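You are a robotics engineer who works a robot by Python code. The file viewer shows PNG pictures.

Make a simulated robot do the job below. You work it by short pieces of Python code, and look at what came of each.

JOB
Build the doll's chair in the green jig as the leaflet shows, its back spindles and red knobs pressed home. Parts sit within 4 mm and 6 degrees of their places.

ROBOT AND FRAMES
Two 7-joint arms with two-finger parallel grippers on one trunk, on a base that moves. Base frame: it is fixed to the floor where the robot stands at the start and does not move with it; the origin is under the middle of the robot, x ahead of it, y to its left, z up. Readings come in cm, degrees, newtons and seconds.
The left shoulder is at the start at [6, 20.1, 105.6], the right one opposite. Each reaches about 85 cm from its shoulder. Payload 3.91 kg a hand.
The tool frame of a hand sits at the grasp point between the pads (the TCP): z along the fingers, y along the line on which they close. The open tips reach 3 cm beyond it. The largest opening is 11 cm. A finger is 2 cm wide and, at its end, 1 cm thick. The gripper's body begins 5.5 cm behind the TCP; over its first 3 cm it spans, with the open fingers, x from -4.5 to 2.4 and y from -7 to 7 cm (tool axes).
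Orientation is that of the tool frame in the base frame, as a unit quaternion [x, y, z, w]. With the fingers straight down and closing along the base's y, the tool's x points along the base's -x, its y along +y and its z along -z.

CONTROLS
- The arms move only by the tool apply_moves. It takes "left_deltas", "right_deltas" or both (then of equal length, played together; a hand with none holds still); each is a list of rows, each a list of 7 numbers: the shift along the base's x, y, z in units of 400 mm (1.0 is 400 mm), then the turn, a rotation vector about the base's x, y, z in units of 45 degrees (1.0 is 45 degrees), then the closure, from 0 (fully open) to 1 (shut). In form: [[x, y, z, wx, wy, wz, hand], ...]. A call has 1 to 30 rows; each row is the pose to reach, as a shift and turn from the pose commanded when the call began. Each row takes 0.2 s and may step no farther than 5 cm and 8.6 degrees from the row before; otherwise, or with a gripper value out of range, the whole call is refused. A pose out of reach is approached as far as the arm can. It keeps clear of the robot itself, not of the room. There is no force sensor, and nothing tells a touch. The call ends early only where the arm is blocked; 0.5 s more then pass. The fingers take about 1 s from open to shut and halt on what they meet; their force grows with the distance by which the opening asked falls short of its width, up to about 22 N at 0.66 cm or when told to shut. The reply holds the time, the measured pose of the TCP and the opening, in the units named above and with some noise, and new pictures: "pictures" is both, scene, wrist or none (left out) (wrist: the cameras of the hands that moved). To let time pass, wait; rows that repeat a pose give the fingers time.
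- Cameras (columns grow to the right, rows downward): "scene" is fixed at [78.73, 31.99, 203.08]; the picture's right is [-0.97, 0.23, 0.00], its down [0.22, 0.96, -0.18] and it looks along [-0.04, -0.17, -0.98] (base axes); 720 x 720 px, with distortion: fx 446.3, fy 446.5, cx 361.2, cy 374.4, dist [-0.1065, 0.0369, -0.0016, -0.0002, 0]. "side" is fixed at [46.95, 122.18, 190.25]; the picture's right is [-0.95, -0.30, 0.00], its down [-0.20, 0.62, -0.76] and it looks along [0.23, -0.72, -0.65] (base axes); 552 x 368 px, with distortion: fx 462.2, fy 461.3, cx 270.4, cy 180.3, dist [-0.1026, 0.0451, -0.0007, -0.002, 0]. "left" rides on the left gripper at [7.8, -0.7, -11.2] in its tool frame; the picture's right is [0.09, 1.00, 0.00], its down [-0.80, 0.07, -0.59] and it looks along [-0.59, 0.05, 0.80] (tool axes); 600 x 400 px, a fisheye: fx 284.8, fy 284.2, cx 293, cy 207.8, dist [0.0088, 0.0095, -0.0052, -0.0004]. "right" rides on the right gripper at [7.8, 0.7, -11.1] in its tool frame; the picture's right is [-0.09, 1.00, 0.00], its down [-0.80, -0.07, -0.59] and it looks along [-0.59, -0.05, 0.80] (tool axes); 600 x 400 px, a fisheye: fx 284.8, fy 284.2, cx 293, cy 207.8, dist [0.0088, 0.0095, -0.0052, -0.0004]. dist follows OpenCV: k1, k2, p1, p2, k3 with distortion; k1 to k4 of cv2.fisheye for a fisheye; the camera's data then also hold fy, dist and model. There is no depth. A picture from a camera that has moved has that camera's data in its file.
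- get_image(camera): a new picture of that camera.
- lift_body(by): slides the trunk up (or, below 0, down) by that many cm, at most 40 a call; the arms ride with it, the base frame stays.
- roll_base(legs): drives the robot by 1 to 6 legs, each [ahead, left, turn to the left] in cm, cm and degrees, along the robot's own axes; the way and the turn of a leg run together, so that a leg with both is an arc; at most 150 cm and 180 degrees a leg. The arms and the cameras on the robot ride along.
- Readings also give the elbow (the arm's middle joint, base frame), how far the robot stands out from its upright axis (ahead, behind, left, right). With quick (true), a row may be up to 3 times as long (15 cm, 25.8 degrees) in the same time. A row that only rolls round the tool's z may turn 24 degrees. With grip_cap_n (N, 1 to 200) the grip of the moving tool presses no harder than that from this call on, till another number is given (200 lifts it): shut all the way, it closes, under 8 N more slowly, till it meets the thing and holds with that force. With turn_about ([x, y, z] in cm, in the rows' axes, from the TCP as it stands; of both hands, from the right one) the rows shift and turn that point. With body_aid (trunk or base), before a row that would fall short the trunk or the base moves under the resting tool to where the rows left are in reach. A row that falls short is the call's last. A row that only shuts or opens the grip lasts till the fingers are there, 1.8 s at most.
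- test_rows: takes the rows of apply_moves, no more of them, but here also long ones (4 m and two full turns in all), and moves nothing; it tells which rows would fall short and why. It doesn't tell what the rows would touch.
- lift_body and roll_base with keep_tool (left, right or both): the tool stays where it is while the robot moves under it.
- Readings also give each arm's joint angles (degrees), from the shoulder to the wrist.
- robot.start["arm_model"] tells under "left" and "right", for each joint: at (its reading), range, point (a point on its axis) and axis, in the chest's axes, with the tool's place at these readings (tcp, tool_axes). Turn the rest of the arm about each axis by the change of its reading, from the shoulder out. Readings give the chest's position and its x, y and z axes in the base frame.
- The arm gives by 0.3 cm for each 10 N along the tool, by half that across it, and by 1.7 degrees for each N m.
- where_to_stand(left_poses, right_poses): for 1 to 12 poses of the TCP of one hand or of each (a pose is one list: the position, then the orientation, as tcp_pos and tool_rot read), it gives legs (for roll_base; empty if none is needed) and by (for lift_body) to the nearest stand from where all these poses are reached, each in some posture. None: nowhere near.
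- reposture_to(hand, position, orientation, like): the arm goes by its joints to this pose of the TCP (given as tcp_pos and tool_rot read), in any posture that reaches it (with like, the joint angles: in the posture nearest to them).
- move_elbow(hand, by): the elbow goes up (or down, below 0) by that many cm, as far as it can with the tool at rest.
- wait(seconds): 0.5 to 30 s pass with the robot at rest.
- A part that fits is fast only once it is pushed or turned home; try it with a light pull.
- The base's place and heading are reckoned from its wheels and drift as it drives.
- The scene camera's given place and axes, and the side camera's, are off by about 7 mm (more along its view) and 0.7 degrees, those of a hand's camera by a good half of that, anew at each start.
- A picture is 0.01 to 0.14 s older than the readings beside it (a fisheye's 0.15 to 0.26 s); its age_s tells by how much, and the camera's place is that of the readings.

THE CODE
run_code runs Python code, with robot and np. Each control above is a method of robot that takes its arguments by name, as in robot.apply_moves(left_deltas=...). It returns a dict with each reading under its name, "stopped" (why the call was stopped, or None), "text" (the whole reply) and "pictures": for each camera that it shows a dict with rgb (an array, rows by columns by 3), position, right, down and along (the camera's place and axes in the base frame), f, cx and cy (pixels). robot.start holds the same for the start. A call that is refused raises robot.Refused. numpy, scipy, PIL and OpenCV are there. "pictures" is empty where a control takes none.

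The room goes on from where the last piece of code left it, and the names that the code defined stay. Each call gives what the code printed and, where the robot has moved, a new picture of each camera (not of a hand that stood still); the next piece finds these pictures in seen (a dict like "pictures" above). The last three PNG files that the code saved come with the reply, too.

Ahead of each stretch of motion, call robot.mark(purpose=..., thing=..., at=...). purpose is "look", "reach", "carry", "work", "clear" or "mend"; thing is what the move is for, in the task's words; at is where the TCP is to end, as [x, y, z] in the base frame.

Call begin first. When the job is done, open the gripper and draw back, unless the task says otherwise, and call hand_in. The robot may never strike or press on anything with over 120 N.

Request:
begin()

```text
The code runs in /workdir/runs/start0.
clock: 0.0
left_tcp_pos: [41.16, 17.08, 116.76]
left_tool_rot: [-0.001, 1.0, 0.001, -0.001]
left_opening: 10.97
left_joint angles: [-17.1, 11.5, 5.2, 86.8, -19.5, 89.7, 23.7]
left_elbow: [12.33, 29.73, 137.17]
right_tcp_pos: [36.13, -10.86, 119.37]
right_tool_rot: [0.0, 1.0, 0.0, -0.001]
right_opening: 10.99
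right_joint angles: [-23.1, 9.5, 13.3, 88.5, -18.2, 94.3, 37.0]
right_elbow: [10.88, -29.75, 137.55]
trunk travel left (down, up): [-50.0, 9.0]
robot x, y, heading: [0.08, 0.01, 0.0]
stands out: [46.1, 28.7, 37.0, 37.2]
chest position: [0.16, 0.15, 105.58]
chest axes: [[1.0, 0.0, -0.0014], [0.0, 1.0, -0.0001], [0.0014, 0.0001, 1.0]]
at 0 s; pictures: scene, right, left, side
```

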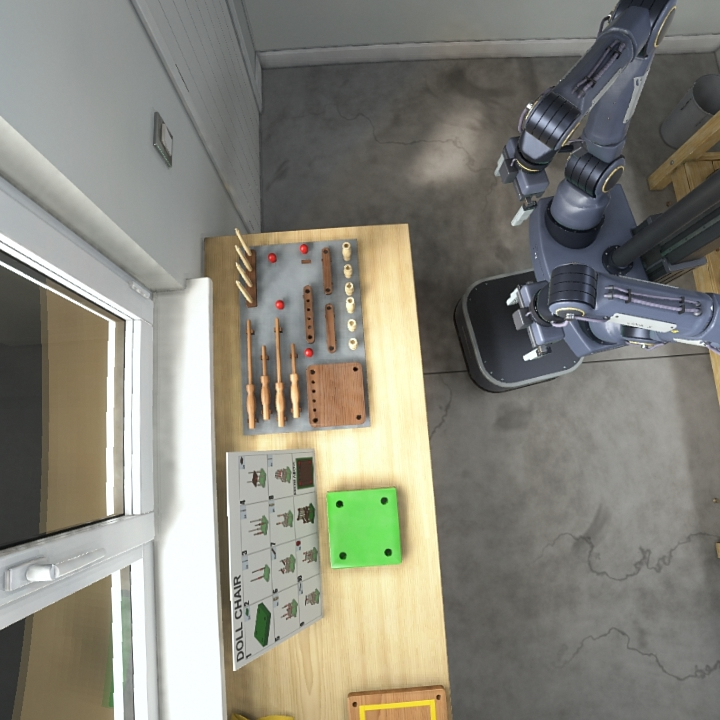

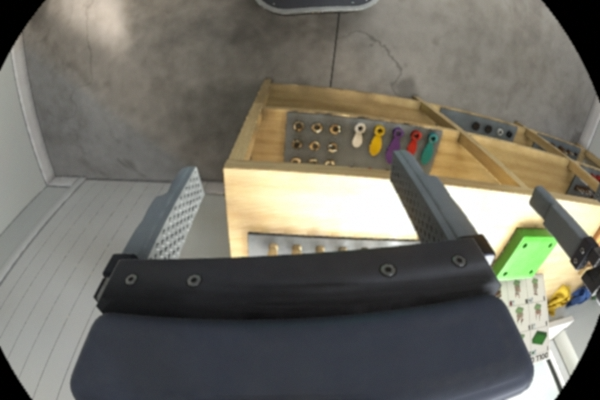

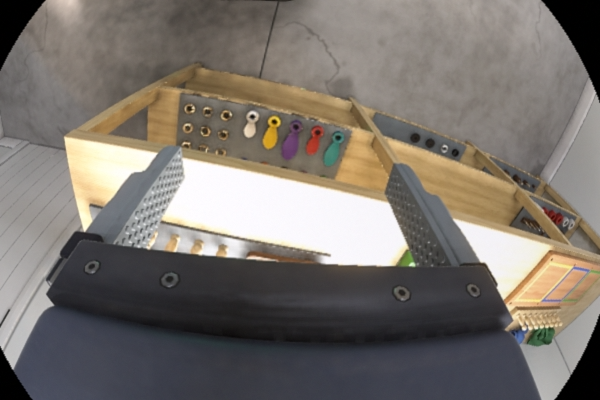

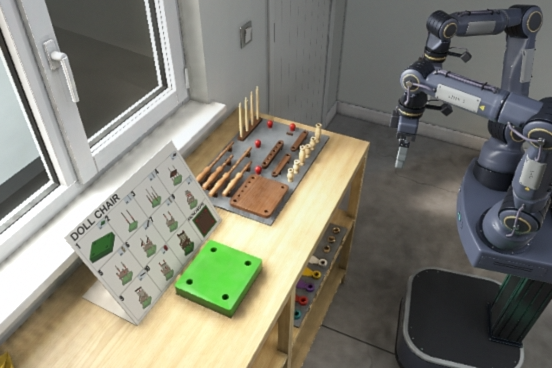

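```python
import cv2, json
from PIL import Image
s=robot.start
print(s.keys())
for k,v in s['pictures'].items():
    print(k,{a:(b if a!='rgb' else b.shape) for a,b in v.items()})
print(s['arm_model'])
def crop(img,box,sc,name,rot=None):
    x0,y0,x1,y1=box
    c=cv2.resize(img[y0:y1,x0:x1],None,fx=sc,fy=sc,interpolation=cv2.INTER_CUBIC)
    if rot is not None: c=cv2.rotate(c,rot)
    Image.fromarray(c).save(name)
sc=s['pictures']['scene']['rgb']; sd=s['pictures']['side']['rgb']
crop(sc,(220,440,340,680),6,'a.png',cv2.ROTATE_90_CLOCKWISE)
crop(sc,(220,220,390,445),6,'b.png')
crop(sd,(55,130,230,335),6,'c.png')
```

```text
dict_keys(['stopped', 'text', 'clock', 'left_tcp_pos', 'left_tool_rot', 'left_opening', 'left_joint angles', 'left_elbow', 'right_tcp_pos', 'right_tool_rot', 'right_opening', 'right_joint angles', 'right_elbow', 'trunk travel left (down, up)', 'robot x, y, heading', 'stands out', 'chest position', 'chest axes', 'pictures', 'arm_model'])
scene {'position': array([ 78.73,  31.99, 203.08]), 'right': array([-0.9738,  0.2274,  0.    ]), 'down': array([ 0.2239,  0.9585, -0.1763]), 'along': array([-0.0401, -0.1717, -0.9843]), 'f': 446.3, 'cx': 361.2, 'cy': 374.4, 'fy': 446.5, 'dist': array([-0.1065,  0.0369, -0.0016, -0.0002,  0.    ]), 'model': 'radial', 'age_s': 0.108, 'rgb': (720, 720, 3)}
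right {'position': array([ 28.43, -10.04, 130.52]), 'right': array([8.820e-02, 9.961e-01, 5.000e-04]), 'down': array([ 0.8023, -0.0713,  0.5926]), 'along': array([ 0.5903, -0.0518, -0.8056]), 'f': 284.8, 'cx': 293.0, 'cy': 207.8, 'fy': 284.2, 'dist': array([ 0.0088,  0.0095, -0.0052, -0.0004]), 'model': 'fisheye', 'age_s': 0.244, 'rgb': (400, 600, 3)}
left {'position': array([ 33.1 ,  16.43, 127.89]), 'right': array([-8.780e-02,  9.961e-01, -4.000e-04]), 'down': array([0.8021, 0.071 , 0.593 ]), 'along': array([ 0.5907,  0.0518, -0.8052]), 'f': 284.8, 'cx': 293.0, 'cy': 207.8, 'fy': 284.2, 'dist': array([ 0.0088,  0.0095, -0.0052, -0.0004]), 'model': 'fisheye', 'age_s': 0.216, 'rgb': (400, 600, 3)}
side {'position': array([ 46.95, 122.18, 190.25]), 'right': array([-0.9544, -0.2985,  0.    ]), 'down': array([-0.1952,  0.6239, -0.7567]), 'along': array([ 0.2259, -0.7222, -0.6537]), 'f': 462.2, 'cx': 270.4, 'cy': 180.3, 'fy': 461.3, 'dist': array([-0.1026,  0.0451, -0.0007, -0.002 ,  0.    ]), 'model': 'radial', 'age_s': 0.045, 'rgb': (368, 552, 3)}
{'left': {'at': [-17.09, 11.46, 5.18, 86.76, -19.55, 89.72, 23.7], 'range': [[-129.0, 129.0], [-84.0, 118.0], [-147.0, 147.0], [2.0, 152.0], [-164.0, 164.0], [-115.0, 115.0], [-172.0, 172.0]], 'point': [[5.88, 14.61, -15.09], [5.86, 20.13, 0.03], [7.77, 22.98, 9.57], [12.23, 29.63, 31.84], [21.37, 25.62, 31.8], [40.8, 17.09, 31.73], [40.81, 17.09, 24.73]], 'axis': [[-0.0013, 0.3428, 0.9394], [0.2944, 0.8979, -0.3273], [-0.1886, -0.2811, -0.941], [0.3778, 0.8636, -0.3337], [-0.9157, 0.4019, 0.0033], [0.4019, 0.9157, 0.0009], [-0.0019, -0.0001, 1.0]], 'slides': [False, False, False, False, False, False, False], 'tcp': [40.84, 17.1, 11.23], 'tool_axes': [[-1.0, 0.0, -0.0019], [0.0, 1.0, 0.0001], [0.0019, 0.0001, -1.0]]}, 'right': {'at':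 [-23.08, 9.46, 13.27, 88.52, -18.24, 94.33, 36.97], 'range': [[-129.0, 129.0], [-84.0, 118.0], [-147.0, 147.0], [2.0, 152.0], [-164.0, 164.0], [-115.0, 115.0], [-172.0, 172.0]], 'point': [[5.88, -14.63, -15.09], [5.86, -20.15, 0.03], [7.38, -22.97, 9.65], [10.93, -29.54, 32.1], [18.88, -23.56, 32.87], [35.78, -10.84, 34.5], [35.79, -10.84, 27.5]], 'axis': [[0.0013, 0.343, -0.9393], [-0.3925, 0.8641, 0.315], [0.15, -0.2778, 0.9489], [-0.5904, 0.7447, 0.3113], [0.7967, 0.5994, 0.0769], [-0.6012, 0.7991, -0.0008], [0.0016, 0.0002, -1.0]], 'slides': [False, False, False, False, False, False, False], 'tcp': [35.82, -10.83, 14.0], 'tool_axes': [[-1.0, 0.0002, -0.0016], [0.0002, 1.0, 0.0002], [0.0016, 0.0002, -1.0]]}}
at 0 s; pictures: a.png, b.png, c.png
```

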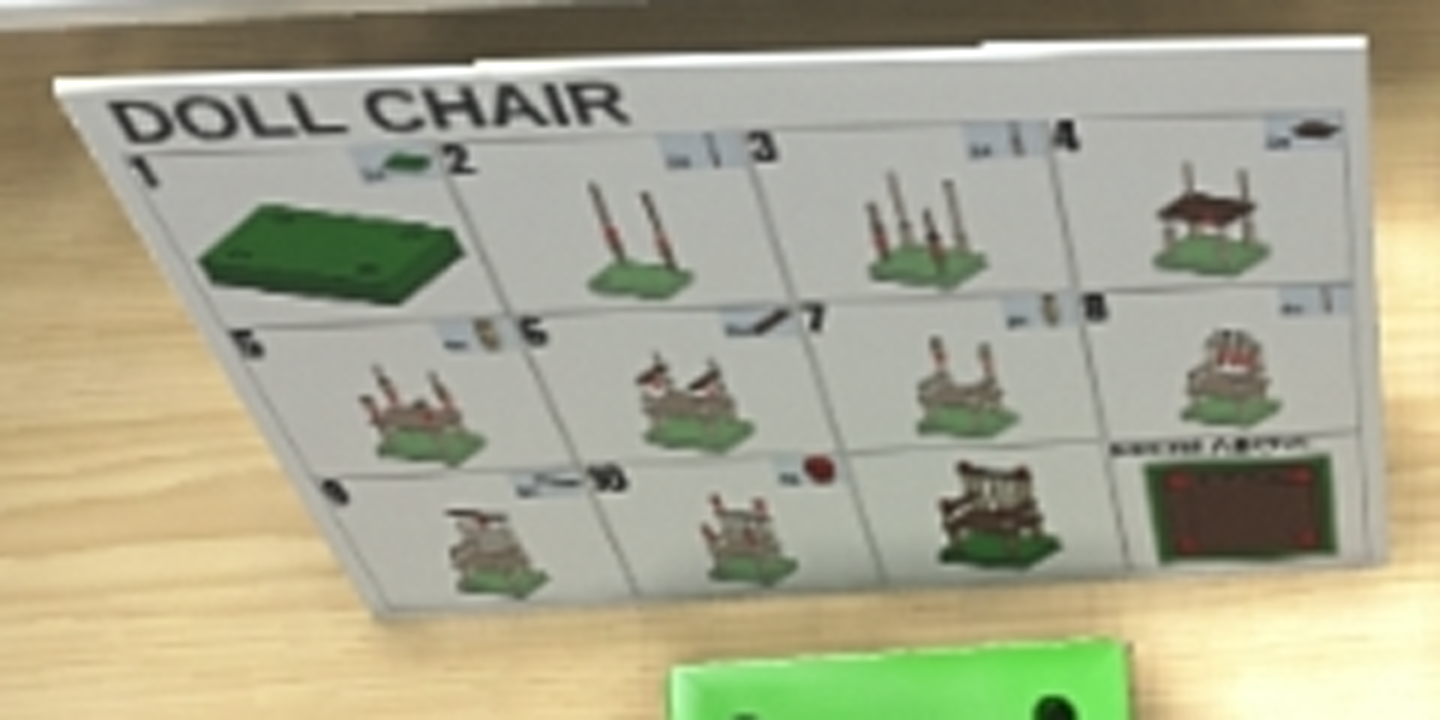

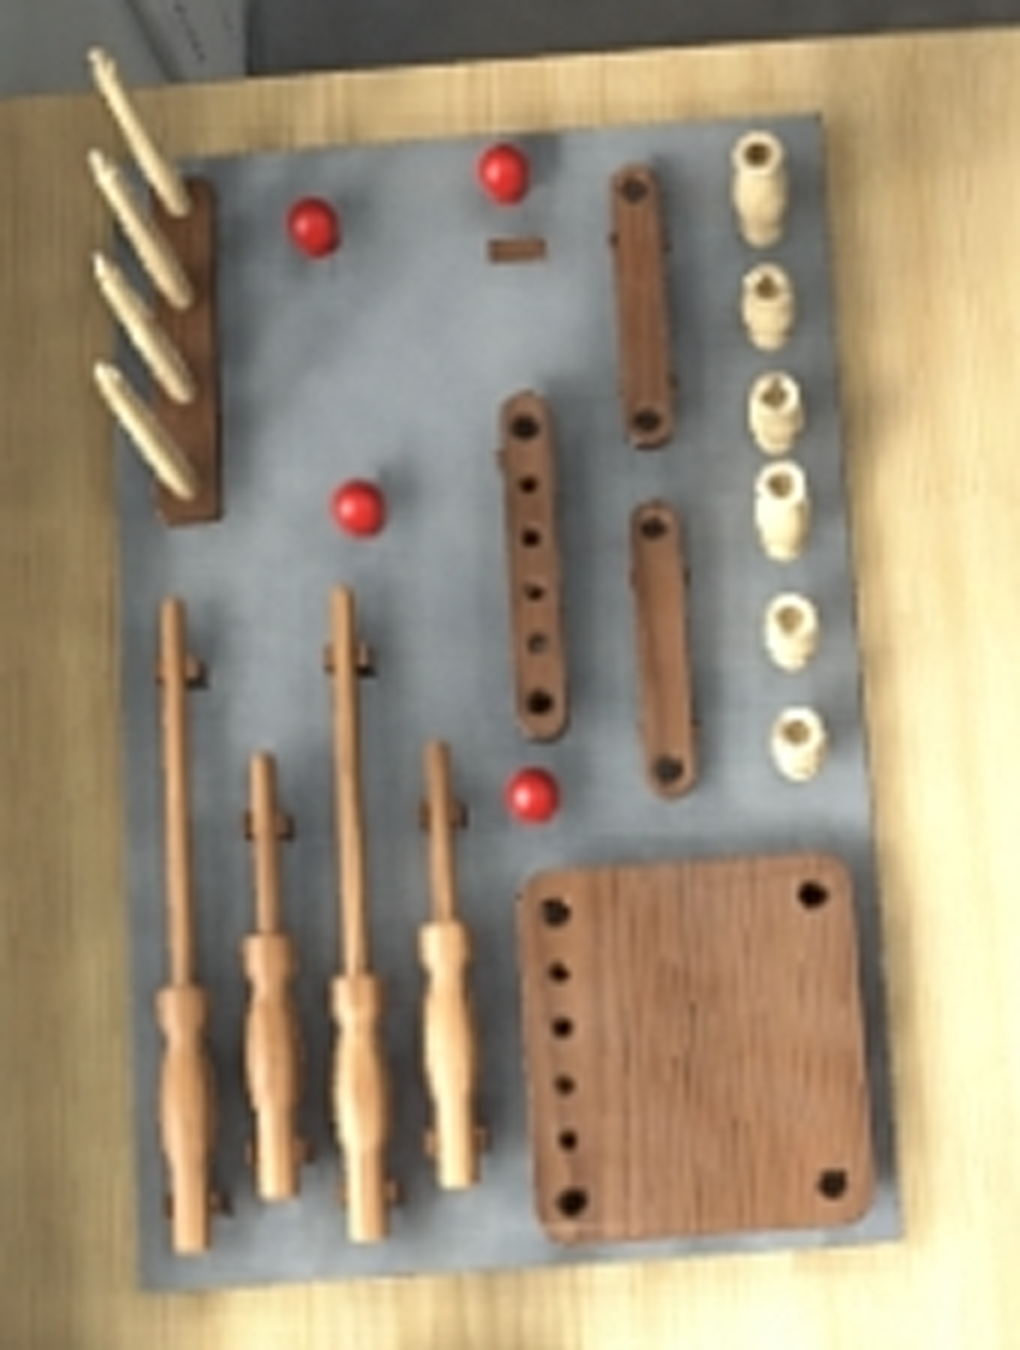

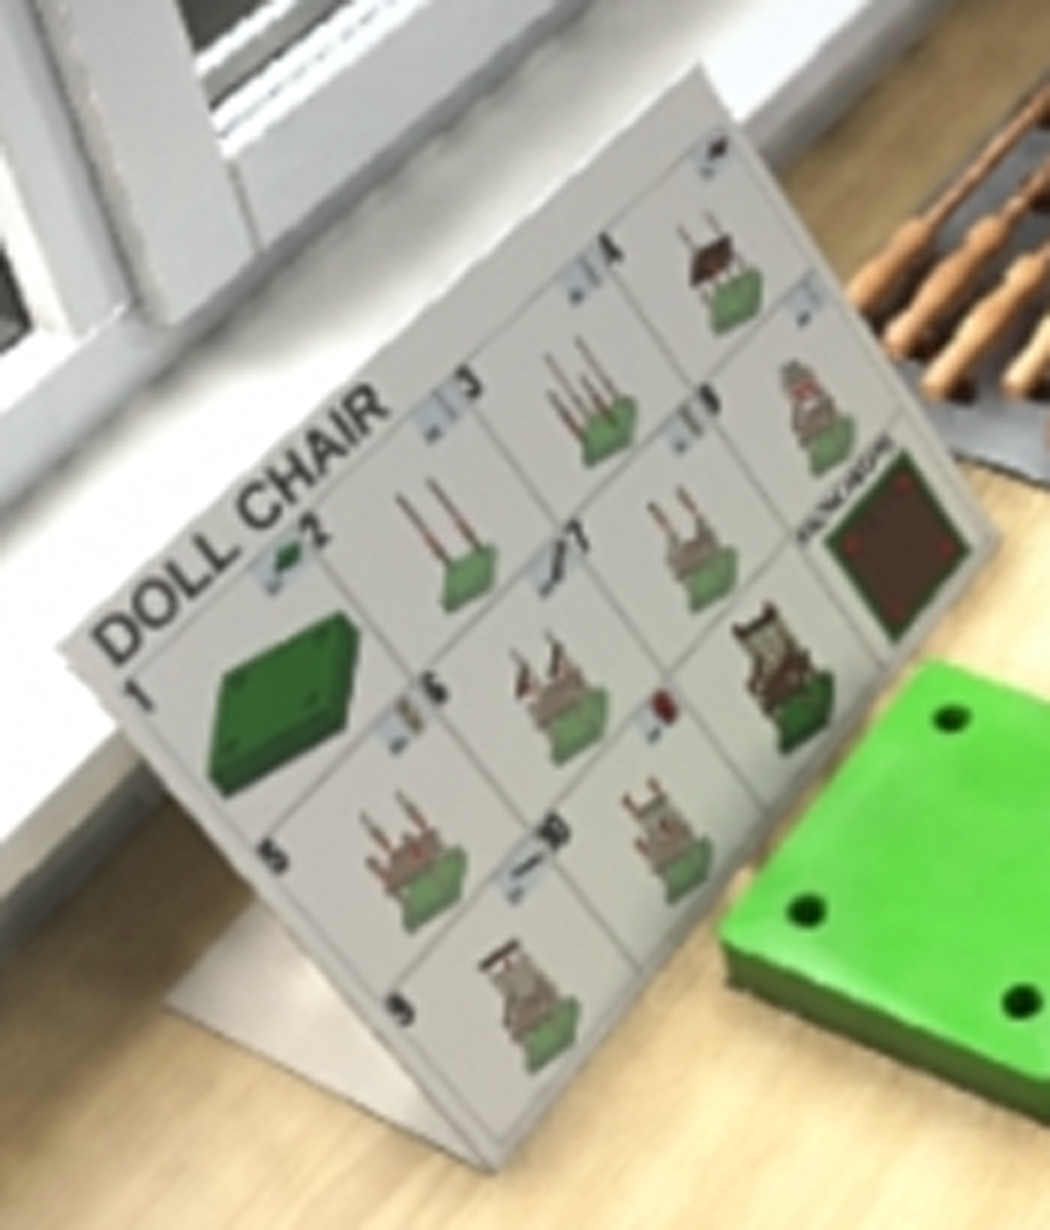

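```python
from scipy.spatial.transform import Rotation as Rot
from scipy.optimize import least_squares
def avg(cam,n=8):
    ims=[]
    for i in range(n):
        r=robot.get_image(camera=cam); p=r['pictures'][cam]; ims.append(p['rgb'].astype(np.float32))
    p=dict(p); p['rgb']=np.clip(np.mean(ims,0),0,255).astype(np.uint8); p['std']=np.std(ims,0).mean()
    return p
S0=avg('scene',12); D0=avg('side',12)
print(S0['std'],D0['std'])
def camR(c): return np.array([c['right'],c['down'],c['along']],float)
def proj(c,P):
    P=np.atleast_2d(np.array(P,float)); q=(P-c['position'])@camR(c).T
    x=q[:,0]/q[:,2]; y=q[:,1]/q[:,2]; d=c['dist']
    if c['model']=='fisheye':
        r=np.hypot(q[:,0],q[:,1]); th=np.arctan2(r,q[:,2]); td=th*(1+d[0]*th**2+d[1]*th**4+d[2]*th**6+d[3]*th**8)
        xd=td*q[:,0]/np.maximum(r,1e-9); yd=td*q[:,1]/np.maximum(r,1e-9)
    else:
        r2=x*x+y*y; k=1+d[0]*r2+d[1]*r2**2+d[4]*r2**3
        xd=x*k+2*d[2]*x*y+d[3]*(r2+2*x*x); yd=y*k+d[2]*(r2+2*y*y)+2*d[3]*x*y
    return np.stack([c['f']*xd+c['cx'],c['fy']*yd+c['cy']],1)
def ray(c,uv):
    uv=np.atleast_2d(np.array(uv,float)); xd=(uv[:,0]-c['cx'])/c['f']; yd=(uv[:,1]-c['cy'])/c['fy']; d=c['dist']
    if c['model']=='fisheye':
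        td=np.hypot(xd,yd); th=td.copy()
        for i in range(20): th=td/(1+d[0]*th**2+d[1]*th**4+d[2]*th**6+d[3]*th**8)
        v=np.stack([np.sin(th)*xd/np.maximum(td,1e-9),np.sin(th)*yd/np.maximum(td,1e-9),np.cos(th)],1)
    else:
        x=xd.copy(); y=yd.copy()
        for i in range(30):
            r2=x*x+y*y; k=1+d[0]*r2+d[1]*r2**2+d[4]*r2**3
            x,y=(xd-2*d[2]*x*y-d[3]*(r2+2*x*x))/k,(yd-d[2]*(r2+2*y*y)-2*d[3]*x*y)/k
        v=np.stack([x,y,np.ones_like(x)],1)
    v=v@np.linalg.inv(camR(c)).T
    return v/np.linalg.norm(v,axis=1,keepdims=True)
def onz(c,uv,z):
    v=ray(c,uv); t=(z-c['position'][2])/v[:,2]
    return c['position']+v*t[:,None]
def tri(obs):
    A=np.zeros((3,3)); b=np.zeros(3)
    for c,uv in obs:
        v=ray(c,uv)[0]; M=np.eye(3)-np.outer(v,v); A+=M; b+=M@c['position']
    P=np.linalg.solve(A,b)
    return P,[np.round(proj(c,P)[0]-uv,2) for c,uv in obs]
def gcrop(img,box,sc,name,step=10,pts=None,lines=None,gain=None):
    x0,y0,x1,y1=[int(b) for b in box]
    x0=max(x0,0);y0=max(y0,0);x1=min(x1,img.shape[1]);y1=min(y1,img.shape[0])
    c=cv2.resize(img[y0:y1,x0:x1],None,fx=sc,fy=sc,interpolation=cv2.INTER_CUBIC)
    if gain: c=np.clip(255*(c/255.)**gain,0,255).astype(np.uint8)
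    c=np.ascontiguousarray(c)
    T=lambda p:(int(round(((p[0]-x0+.5)*sc-.5)*16)),int(round(((p[1]-y0+.5)*sc-.5)*16)))
    for x in range(-(-x0//step)*step,x1,step):
        X=int((x-x0+.5)*sc); cv2.line(c,(X,0),(X,8),(255,0,255),1); cv2.putText(c,str(x),(X-12,20),0,0.4,(255,0,255),1)
    for y in range(-(-y0//step)*step,y1,step):
        Y=int((y-y0+.5)*sc); cv2.line(c,(0,Y),(8,Y),(255,0,255),1); cv2.putText(c,str(y),(10,Y+4),0,0.4,(255,0,255),1)
    if pts is not None:
        for p in pts: cv2.circle(c,T(p),24,(0,255,255),-1,cv2.LINE_AA,4)
    if lines is not None:
        for L in lines:
            for a,b in zip(L[:-1],L[1:]): cv2.line(c,T(a),T(b),(0,255,255),1,cv2.LINE_AA,4)
    if name: Image.fromarray(c).save(name)
    return c
np.set_printoptions(precision=2,suppress=True,linewidth=160)
gcrop(D0['rgb'],(185,75,345,235),8,'a.png')
gcrop(D0['rgb'],(165,230,275,325),8,'b.png')
gcrop(S0['rgb'],(315,475,415,580),8,'c.png')
```

```text
0.71741134 0.70404816
at 0 s; pictures: a.png, b.png, c.png
```

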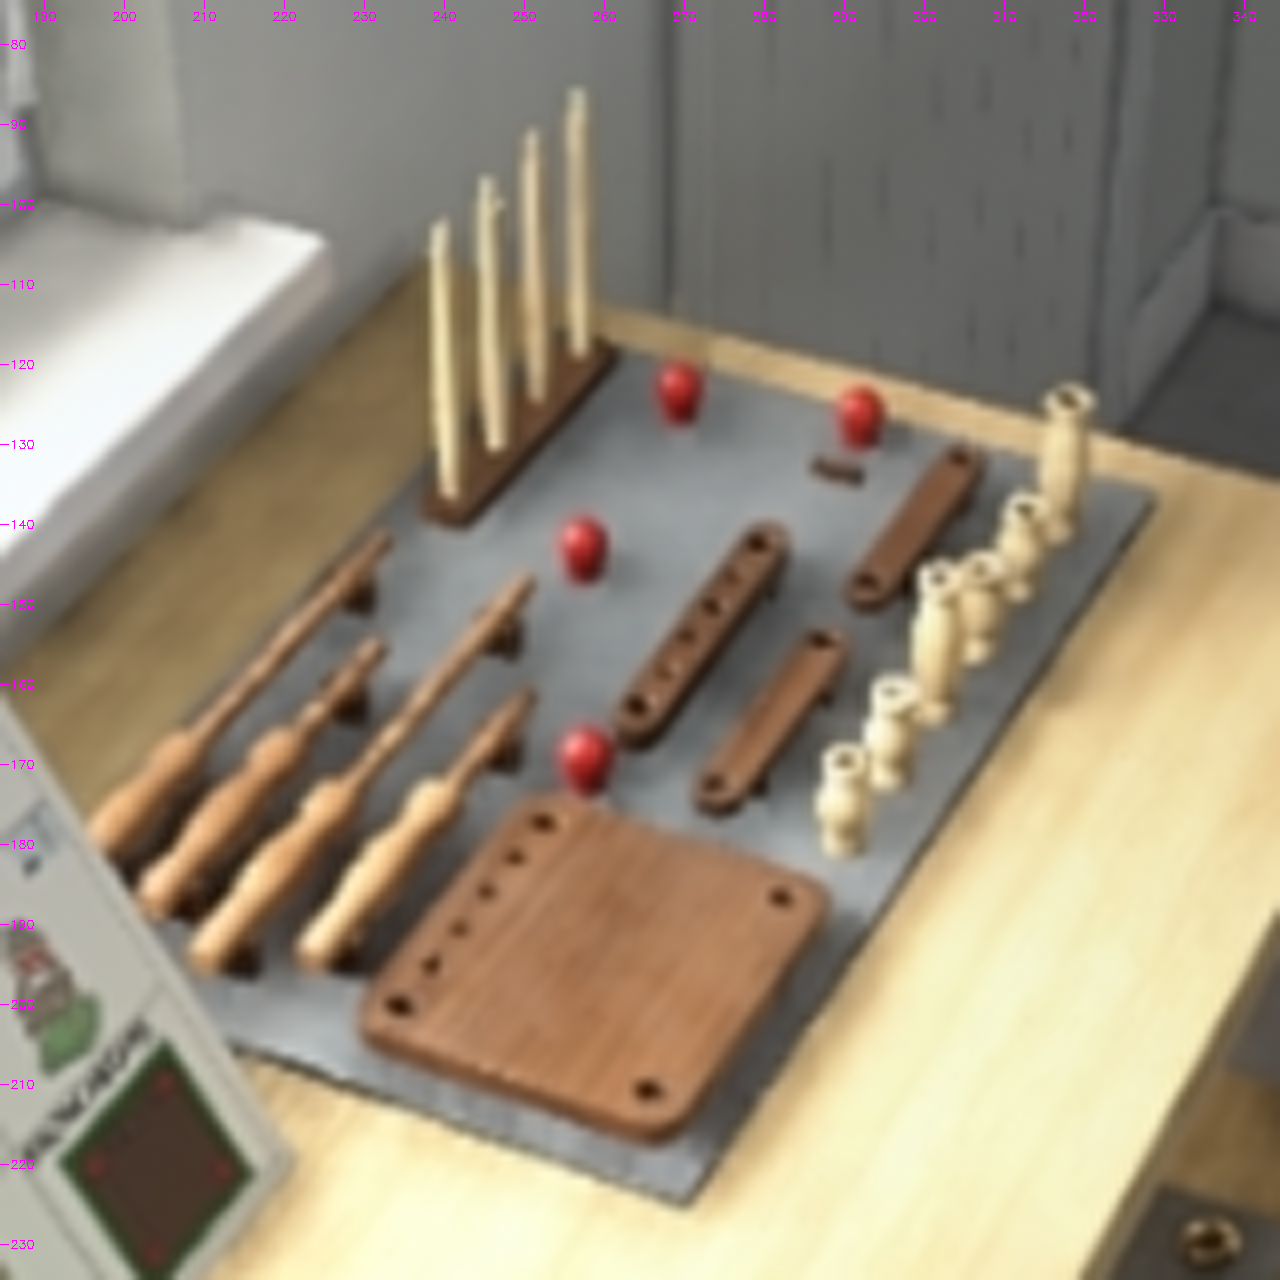

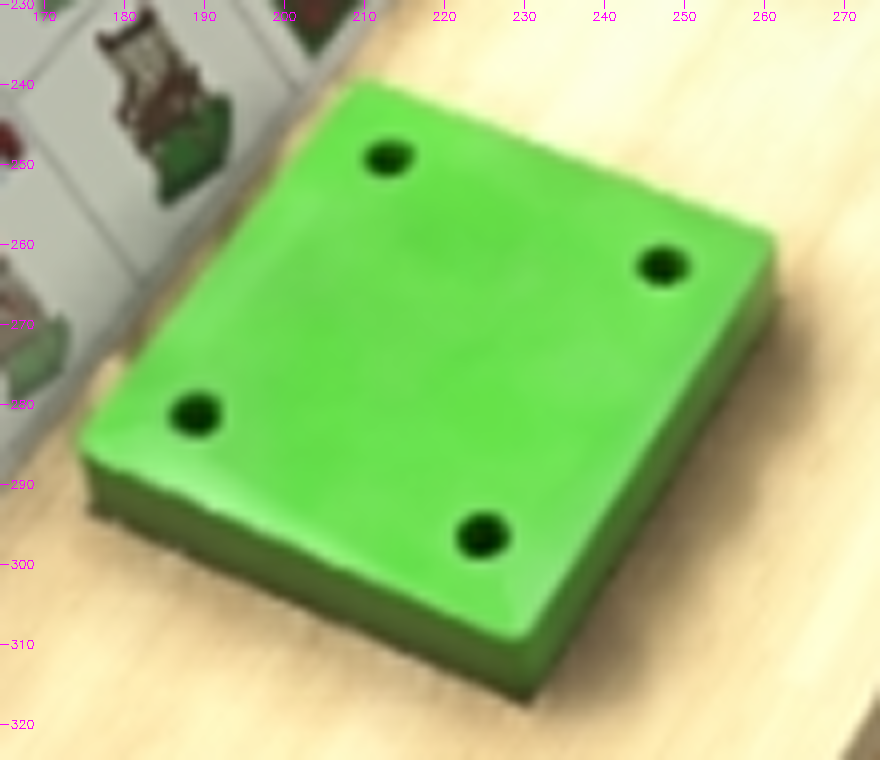

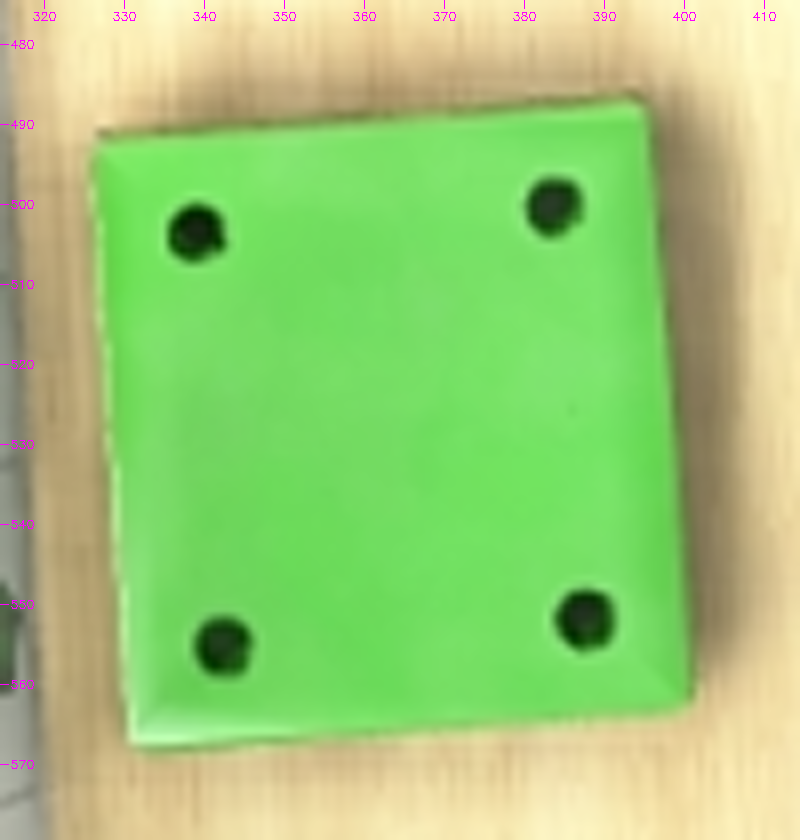

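```python
def blob(img,uv,r=4,dark=True):
    g=img.astype(float).mean(2); u,v=uv
    for it in range(4):
        ys,xs=np.mgrid[int(round(v))-r-2:int(round(v))+r+3,int(round(u))-r-2:int(round(u))+r+3]
        d=np.hypot(xs-u,ys-v); w=g[ys,xs]; bg=np.median(w[(d>r-0.5)&(d<r+1)])
        ww=(bg-w) if dark else (w-bg); ww=np.clip(ww-0.25*ww[d<r].max(),0,None); ww=np.minimum(ww,0.6*ww[d<r].max())*(d<r)
        u=(ww*xs).sum()/ww.sum(); v=(ww*ys).sum()/ww.sum()
    return np.array([u,v])
bs=lambda x,y:(220+x/6-0.5+0.08,220+y/6-0.5+0.08)
ds=lambda x,y:(185+x/8-0.5,75+y/8-0.5)
F={}
F['jBR']=(blob(S0['rgb'],(339,503.5),5),blob(D0['rgb'],(213,249.3),5))
F['jFR']=(blob(S0['rgb'],(383.7,500.3),5),blob(D0['rgb'],(247.3,262.7),5))
F['jBL']=(blob(S0['rgb'],(342.3,555.3),5),blob(D0['rgb'],(189,281.3),5))
F['jFL']=(blob(S0['rgb'],(387.6,552),5),blob(D0['rgb'],(224.8,296.5),5))
for n,a,b in [('sBR',(555,912),(543,822)),('sFR',(813,893),(781,897)),('sBL',(572,1202),(400,1005)),('sFL',(832,1184),(648,1090)),
  ('rR',(524,427),(757,542)),('rL',(540,702),(636,707)),('a1R',(634,189),(960,458)),('a1L',(647,421),(867,585)),('a2R',(654,527),(820,640)),('a2L',(668,769),(714,783))]:
    F[n]=(blob(S0['rgb'],bs(*a),3),blob(D0['rgb'],ds(*b),3))
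for n,a,b in [('t1',(757,152),(1068,400)),('t2',(767,286),(1025,508)),('t3',(775,395),(982,567)),('t4',(782,484),(940,577)),('t5',(791,618),(892,692)),('t6',(798,732),(845,761)),
  ('k1',(313,226),(679,386)),('k2',(503,172),(860,410)),('k3',(358,507),(583,541)),('k4',(532,795),(586,753)),
  ('p1',(96,52),(577,92)),('p2',(96,154),(532,133)),('p3',(100,258),(487,179)),('p4',(102,368),(441,224)),
  ('p1b',(180,208),(580,352)),('p4b',(185,492),(449,493)),
  ('L1t',(173,600),(385,541)),('L2t',(262,755),(378,646)),('L3t',(342,588),(529,582)),('L4t',(437,745),(529,696)),
  ('L2b',(277,1195),(152,901)),('L3b',(368,1238),(204,957)),('L4b',(457,1185),(313,953)),
  ('matFR',(820,114),(1158,493)),('matFL',(903,1238),(688,1207))]:
    F[n]=(np.array(bs(*a)),np.array(ds(*b)))
W0={}
for n,(a,b) in F.items():
    P,e=tri([(S0,a),(D0,b)]); W0[n]=P; print(n,P,e)
for a,b in [('jBR','jFR'),('jBR','jBL'),('jFR','jFL'),('jBL','jFL'),('sBR','sFR'),('sBR','sBL'),('rR','rL'),('a1R','a1L')]: print(a,b,W0[b]-W0[a],np.linalg.norm(W0[b]-W0[a]))
gcrop(S0['rgb'],(230,225,380,335),9,'a.png')
gcrop(S0['rgb'],(230,310,380,440),9,'b.png')
```

```text
jBR [87.92 43.18 88.08] [array([-3.35,  2.36]), array([3.54, 0.05])]
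jFR [76.8  44.91 88.22] [array([-3.39,  2.34]), array([ 3.67, -0.13])]
jBL [89.85 55.73 88.01] [array([-3.08,  2.29]), array([3.47, 0.14])]
jFL [78.72 57.45 88.22] [array([-3.17,  2.29]), array([ 3.67, -0.03])]
sBR [87.66  8.61 87.47] [array([-4.04,  2.66]), array([ 3.71, -0.18])]
sFR [76.48 10.48 87.88] [array([-3.99,  2.66]), array([ 3.75, -0.39])]
sBL [89.5  21.18 87.44] [array([-3.79,  2.52]), array([ 3.63, -0.05])]
sFL [78.37 22.96 87.68] [array([-3.78,  2.53]), array([ 3.71, -0.25])]
rR [ 84.42 -13.71  87.36] [array([-3.96,  2.66]), array([ 3.44, -0.38])]
rL [86.41 -1.28 86.05] [array([-3.76,  2.47]), array([ 3.38, -0.24])]
a1R [ 77.05 -24.63  85.93] [array([-3.77,  2.64]), array([ 3.26, -0.56])]
a1L [ 78.84 -13.25  86.09] [array([-3.65,  2.48]), array([ 3.22, -0.44])]
a2R [79.84 -7.56 87.43] [array([-4.21,  2.85]), array([ 3.74, -0.47])]
a2L [81.42  3.09 86.01] [array([-3.79,  2.52]), array([ 3.48, -0.31])]
t1 [ 71.68 -21.35  93.57] [array([-4.45,  3.2 ]), array([ 3.78, -0.8 ])]
t2 [ 72.42 -16.41  90.53] [array([-4.32,  3.04]), array([ 3.75, -0.71])]
t3 [ 73.22 -11.29  90.53] [array([-4.35,  3.02]), array([ 3.82, -0.66])]
t4 [74.   -6.15 93.41] [array([-4.51,  3.1 ]), array([ 3.96, -0.64])]
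t5 [74.78 -1.12 90.54] [array([-4.3 ,  2.92]), array([ 3.87, -0.55])]
t6 [75.57  3.85 90.33] [array([-4.16,  2.79]), array([ 3.79, -0.47])]
k1 [ 92.14 -25.72  87.26] [array([-4.27,  2.84]), array([ 3.57, -0.34])]
k2 [ 82.92 -26.15  87.5 ] [array([-4.15,  2.88]), array([ 3.53, -0.52])]
k3 [ 92.61 -11.79  87.21] [array([-4.1 ,  2.68]), array([ 3.53, -0.22])]
k4 [87.55  3.12 87.15] [array([-3.91,  2.57]), array([ 3.53, -0.2 ])]
p1 [ 98.16 -28.6  101.29] [array([-4.89,  3.18]), array([ 3.76, -0.27])]
p2 [ 98.88 -23.97 101.4 ] [array([-4.88,  3.12]), array([ 3.76, -0.2 ])]
p3 [ 99.52 -19.41 101.32] [array([-4.96,  3.15]), array([ 3.85, -0.15])]
p4 [100.12 -14.61 101.51] [array([-4.71,  2.95]), array([ 3.68, -0.08])]
p1b [ 98.3  -28.67  86.2 ] [array([-4.43,  2.88]), array([ 3.65, -0.25])]
p4b [100.42 -14.74  86.27] [array([-4.21,  2.67]), array([ 3.54, -0.09])]
L1t [101.8   -9.67  86.6 ] [array([-4.19,  2.63]), array([ 3.55, -0.03])]
L2t [99.06 -1.5  86.95] [array([-4.07,  2.59]), array([ 3.54, -0.02])]
L3t [94.09 -8.29 86.93] [array([-4.13,  2.68]), array([ 3.58, -0.17])]
L4t [91.28 -0.12 86.99] [array([-4.05,  2.64]), array([ 3.6 , -0.16])]
L2b [101.99  17.91  86.97] [array([-3.54,  2.3 ]), array([3.25, 0.15])]
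L3b [98.44 20.66 87.17] [array([-3.54,  2.33]), array([3.31, 0.11])]
L4b [94.14 19.3  87.42] [array([-3.49,  2.29]), array([3.27, 0.03])]
matFR [ 67.76 -26.44  85.68] [array([-4.22,  3.08]), array([ 3.69, -0.84])]
matFL [75.86 25.76 84.63] [array([-3.66,  2.45]), array([ 3.69, -0.27])]
jBR jFR [-11.13   1.73   0.14] 11.261422737036924
jBR jBL [ 1.92 12.55 -0.07] 12.694647969644729
jFR jFL [ 1.92 12.54 -0.  ] 12.682502021612773
jBL jFL [-11.13   1.72   0.21] 11.260167620609339
sBR sFR [-11.19   1.87   0.4 ] 11.352189082616357
sBR sBL [ 1.84 12.57 -0.04] 12.707853148091976
rR rL [ 1.99 12.43 -1.31] 12.65454046274427
a1R a1L [ 1.78 11.38  0.16] 11.520483055725377
at 0 s; pictures: a.png, b.png
```

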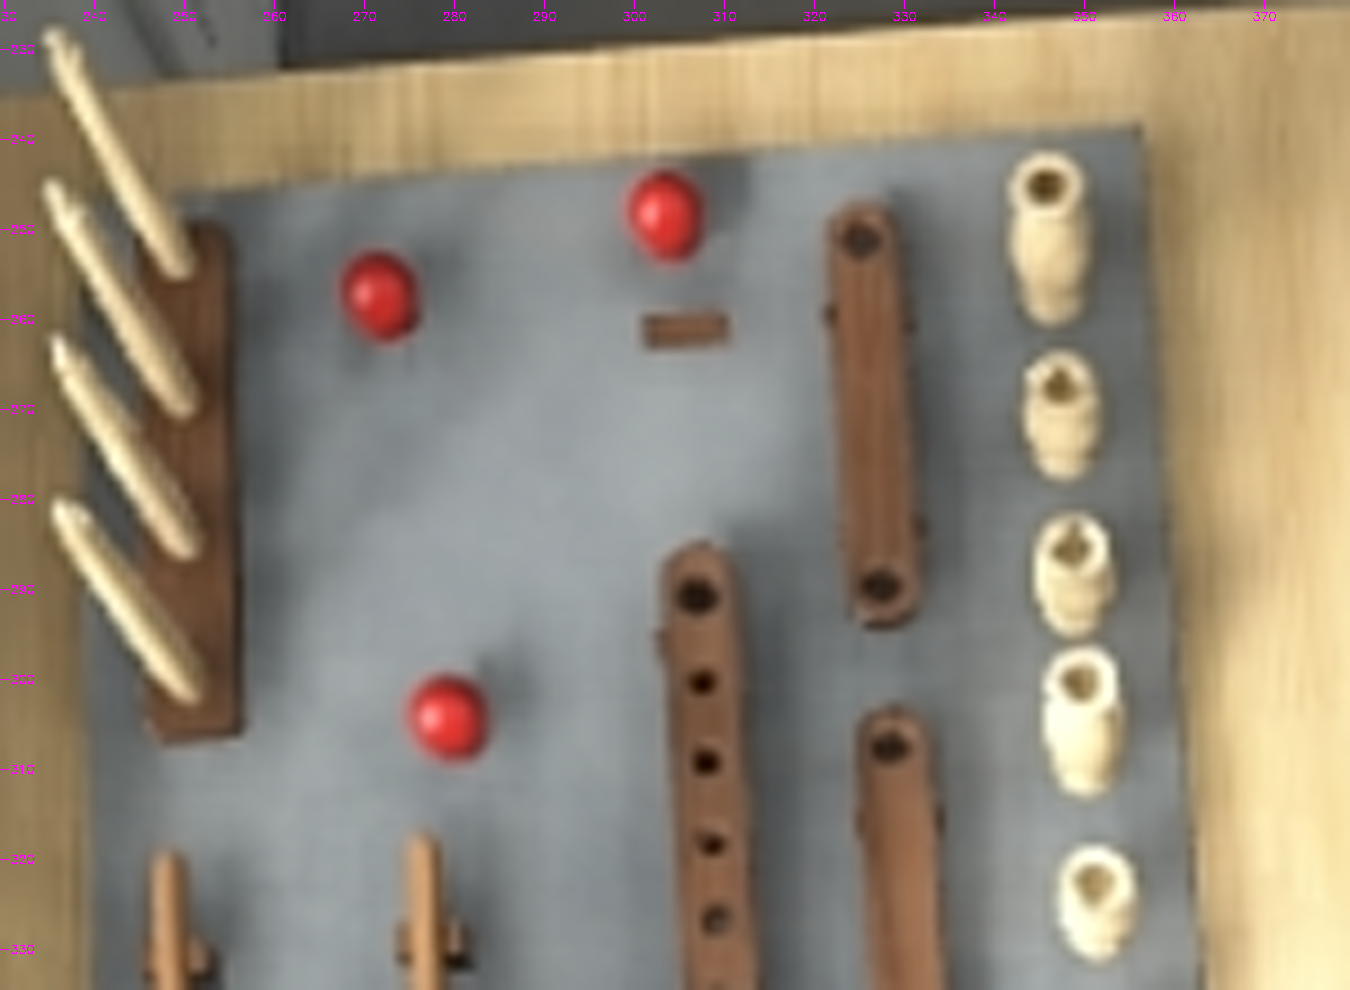

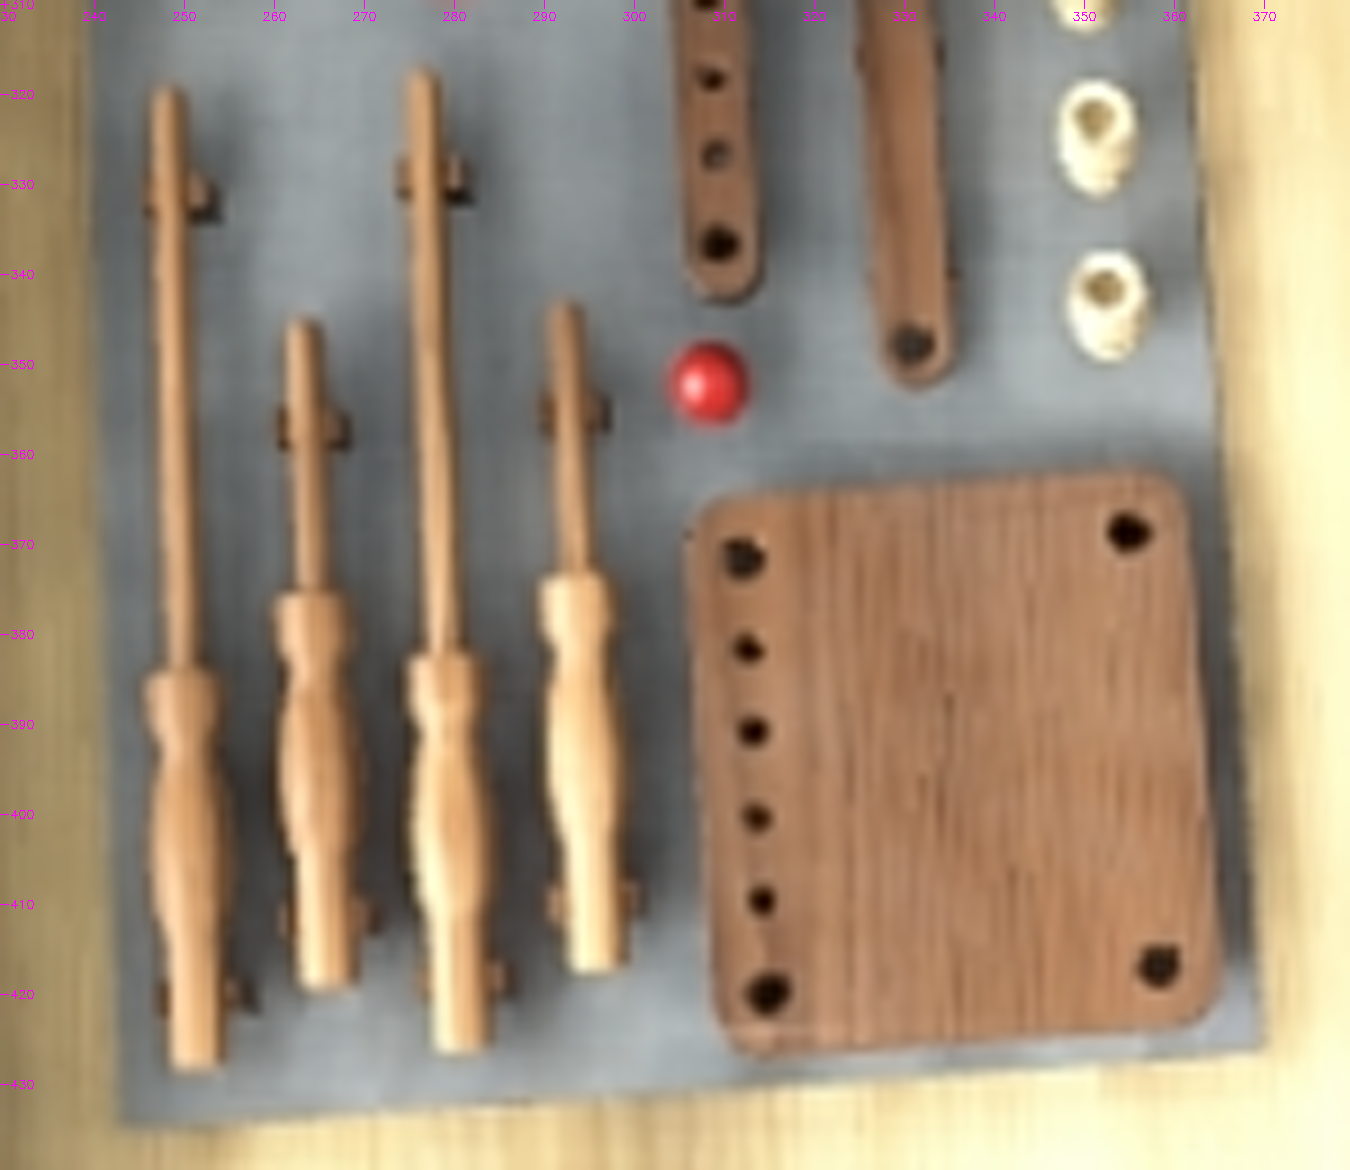

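```python
rs=[robot.get_image(camera='left') for i in range(10)]
print(rs[0]['text']); print(rs[0].keys())
print(np.array([r['pictures']['left']['position'] for r in rs]))
print(np.array([r['pictures']['left']['along'] for r in rs])*100)
gcrop(S0['rgb'],(430,110,720,410),4,'a.png',step=20)
gcrop(D0['rgb'],(350,0,552,368),4,'b.png',step=20)
gcrop(D0['rgb'],(40,60,400,368),4,'c.png',step=20)
```

```text
taken
dict_keys(['stopped', 'text', 'taken', 'pictures'])
[[ 33.1   16.43 127.89]
 [ 33.1   16.43 127.89]
 [ 33.1   16.43 127.89]
 [ 33.1   16.43 127.89]
 [ 33.1   16.43 127.89]
 [ 33.1   16.43 127.89]
 [ 33.1   16.43 127.89]
 [ 33.1   16.43 127.89]
 [ 33.1   16.43 127.89]
 [ 33.1   16.43 127.89]]
[[ 59.07   5.18 -80.52]
 [ 59.07   5.18 -80.52]
 [ 59.07   5.18 -80.52]
 [ 59.07   5.18 -80.52]
 [ 59.07   5.18 -80.52]
 [ 59.07   5.18 -80.52]
 [ 59.07   5.18 -80.52]
 [ 59.07   5.18 -80.52]
 [ 59.07   5.18 -80.52]
 [ 59.07   5.18 -80.52]]
at 0 s; pictures: a.png, b.png, c.png
```

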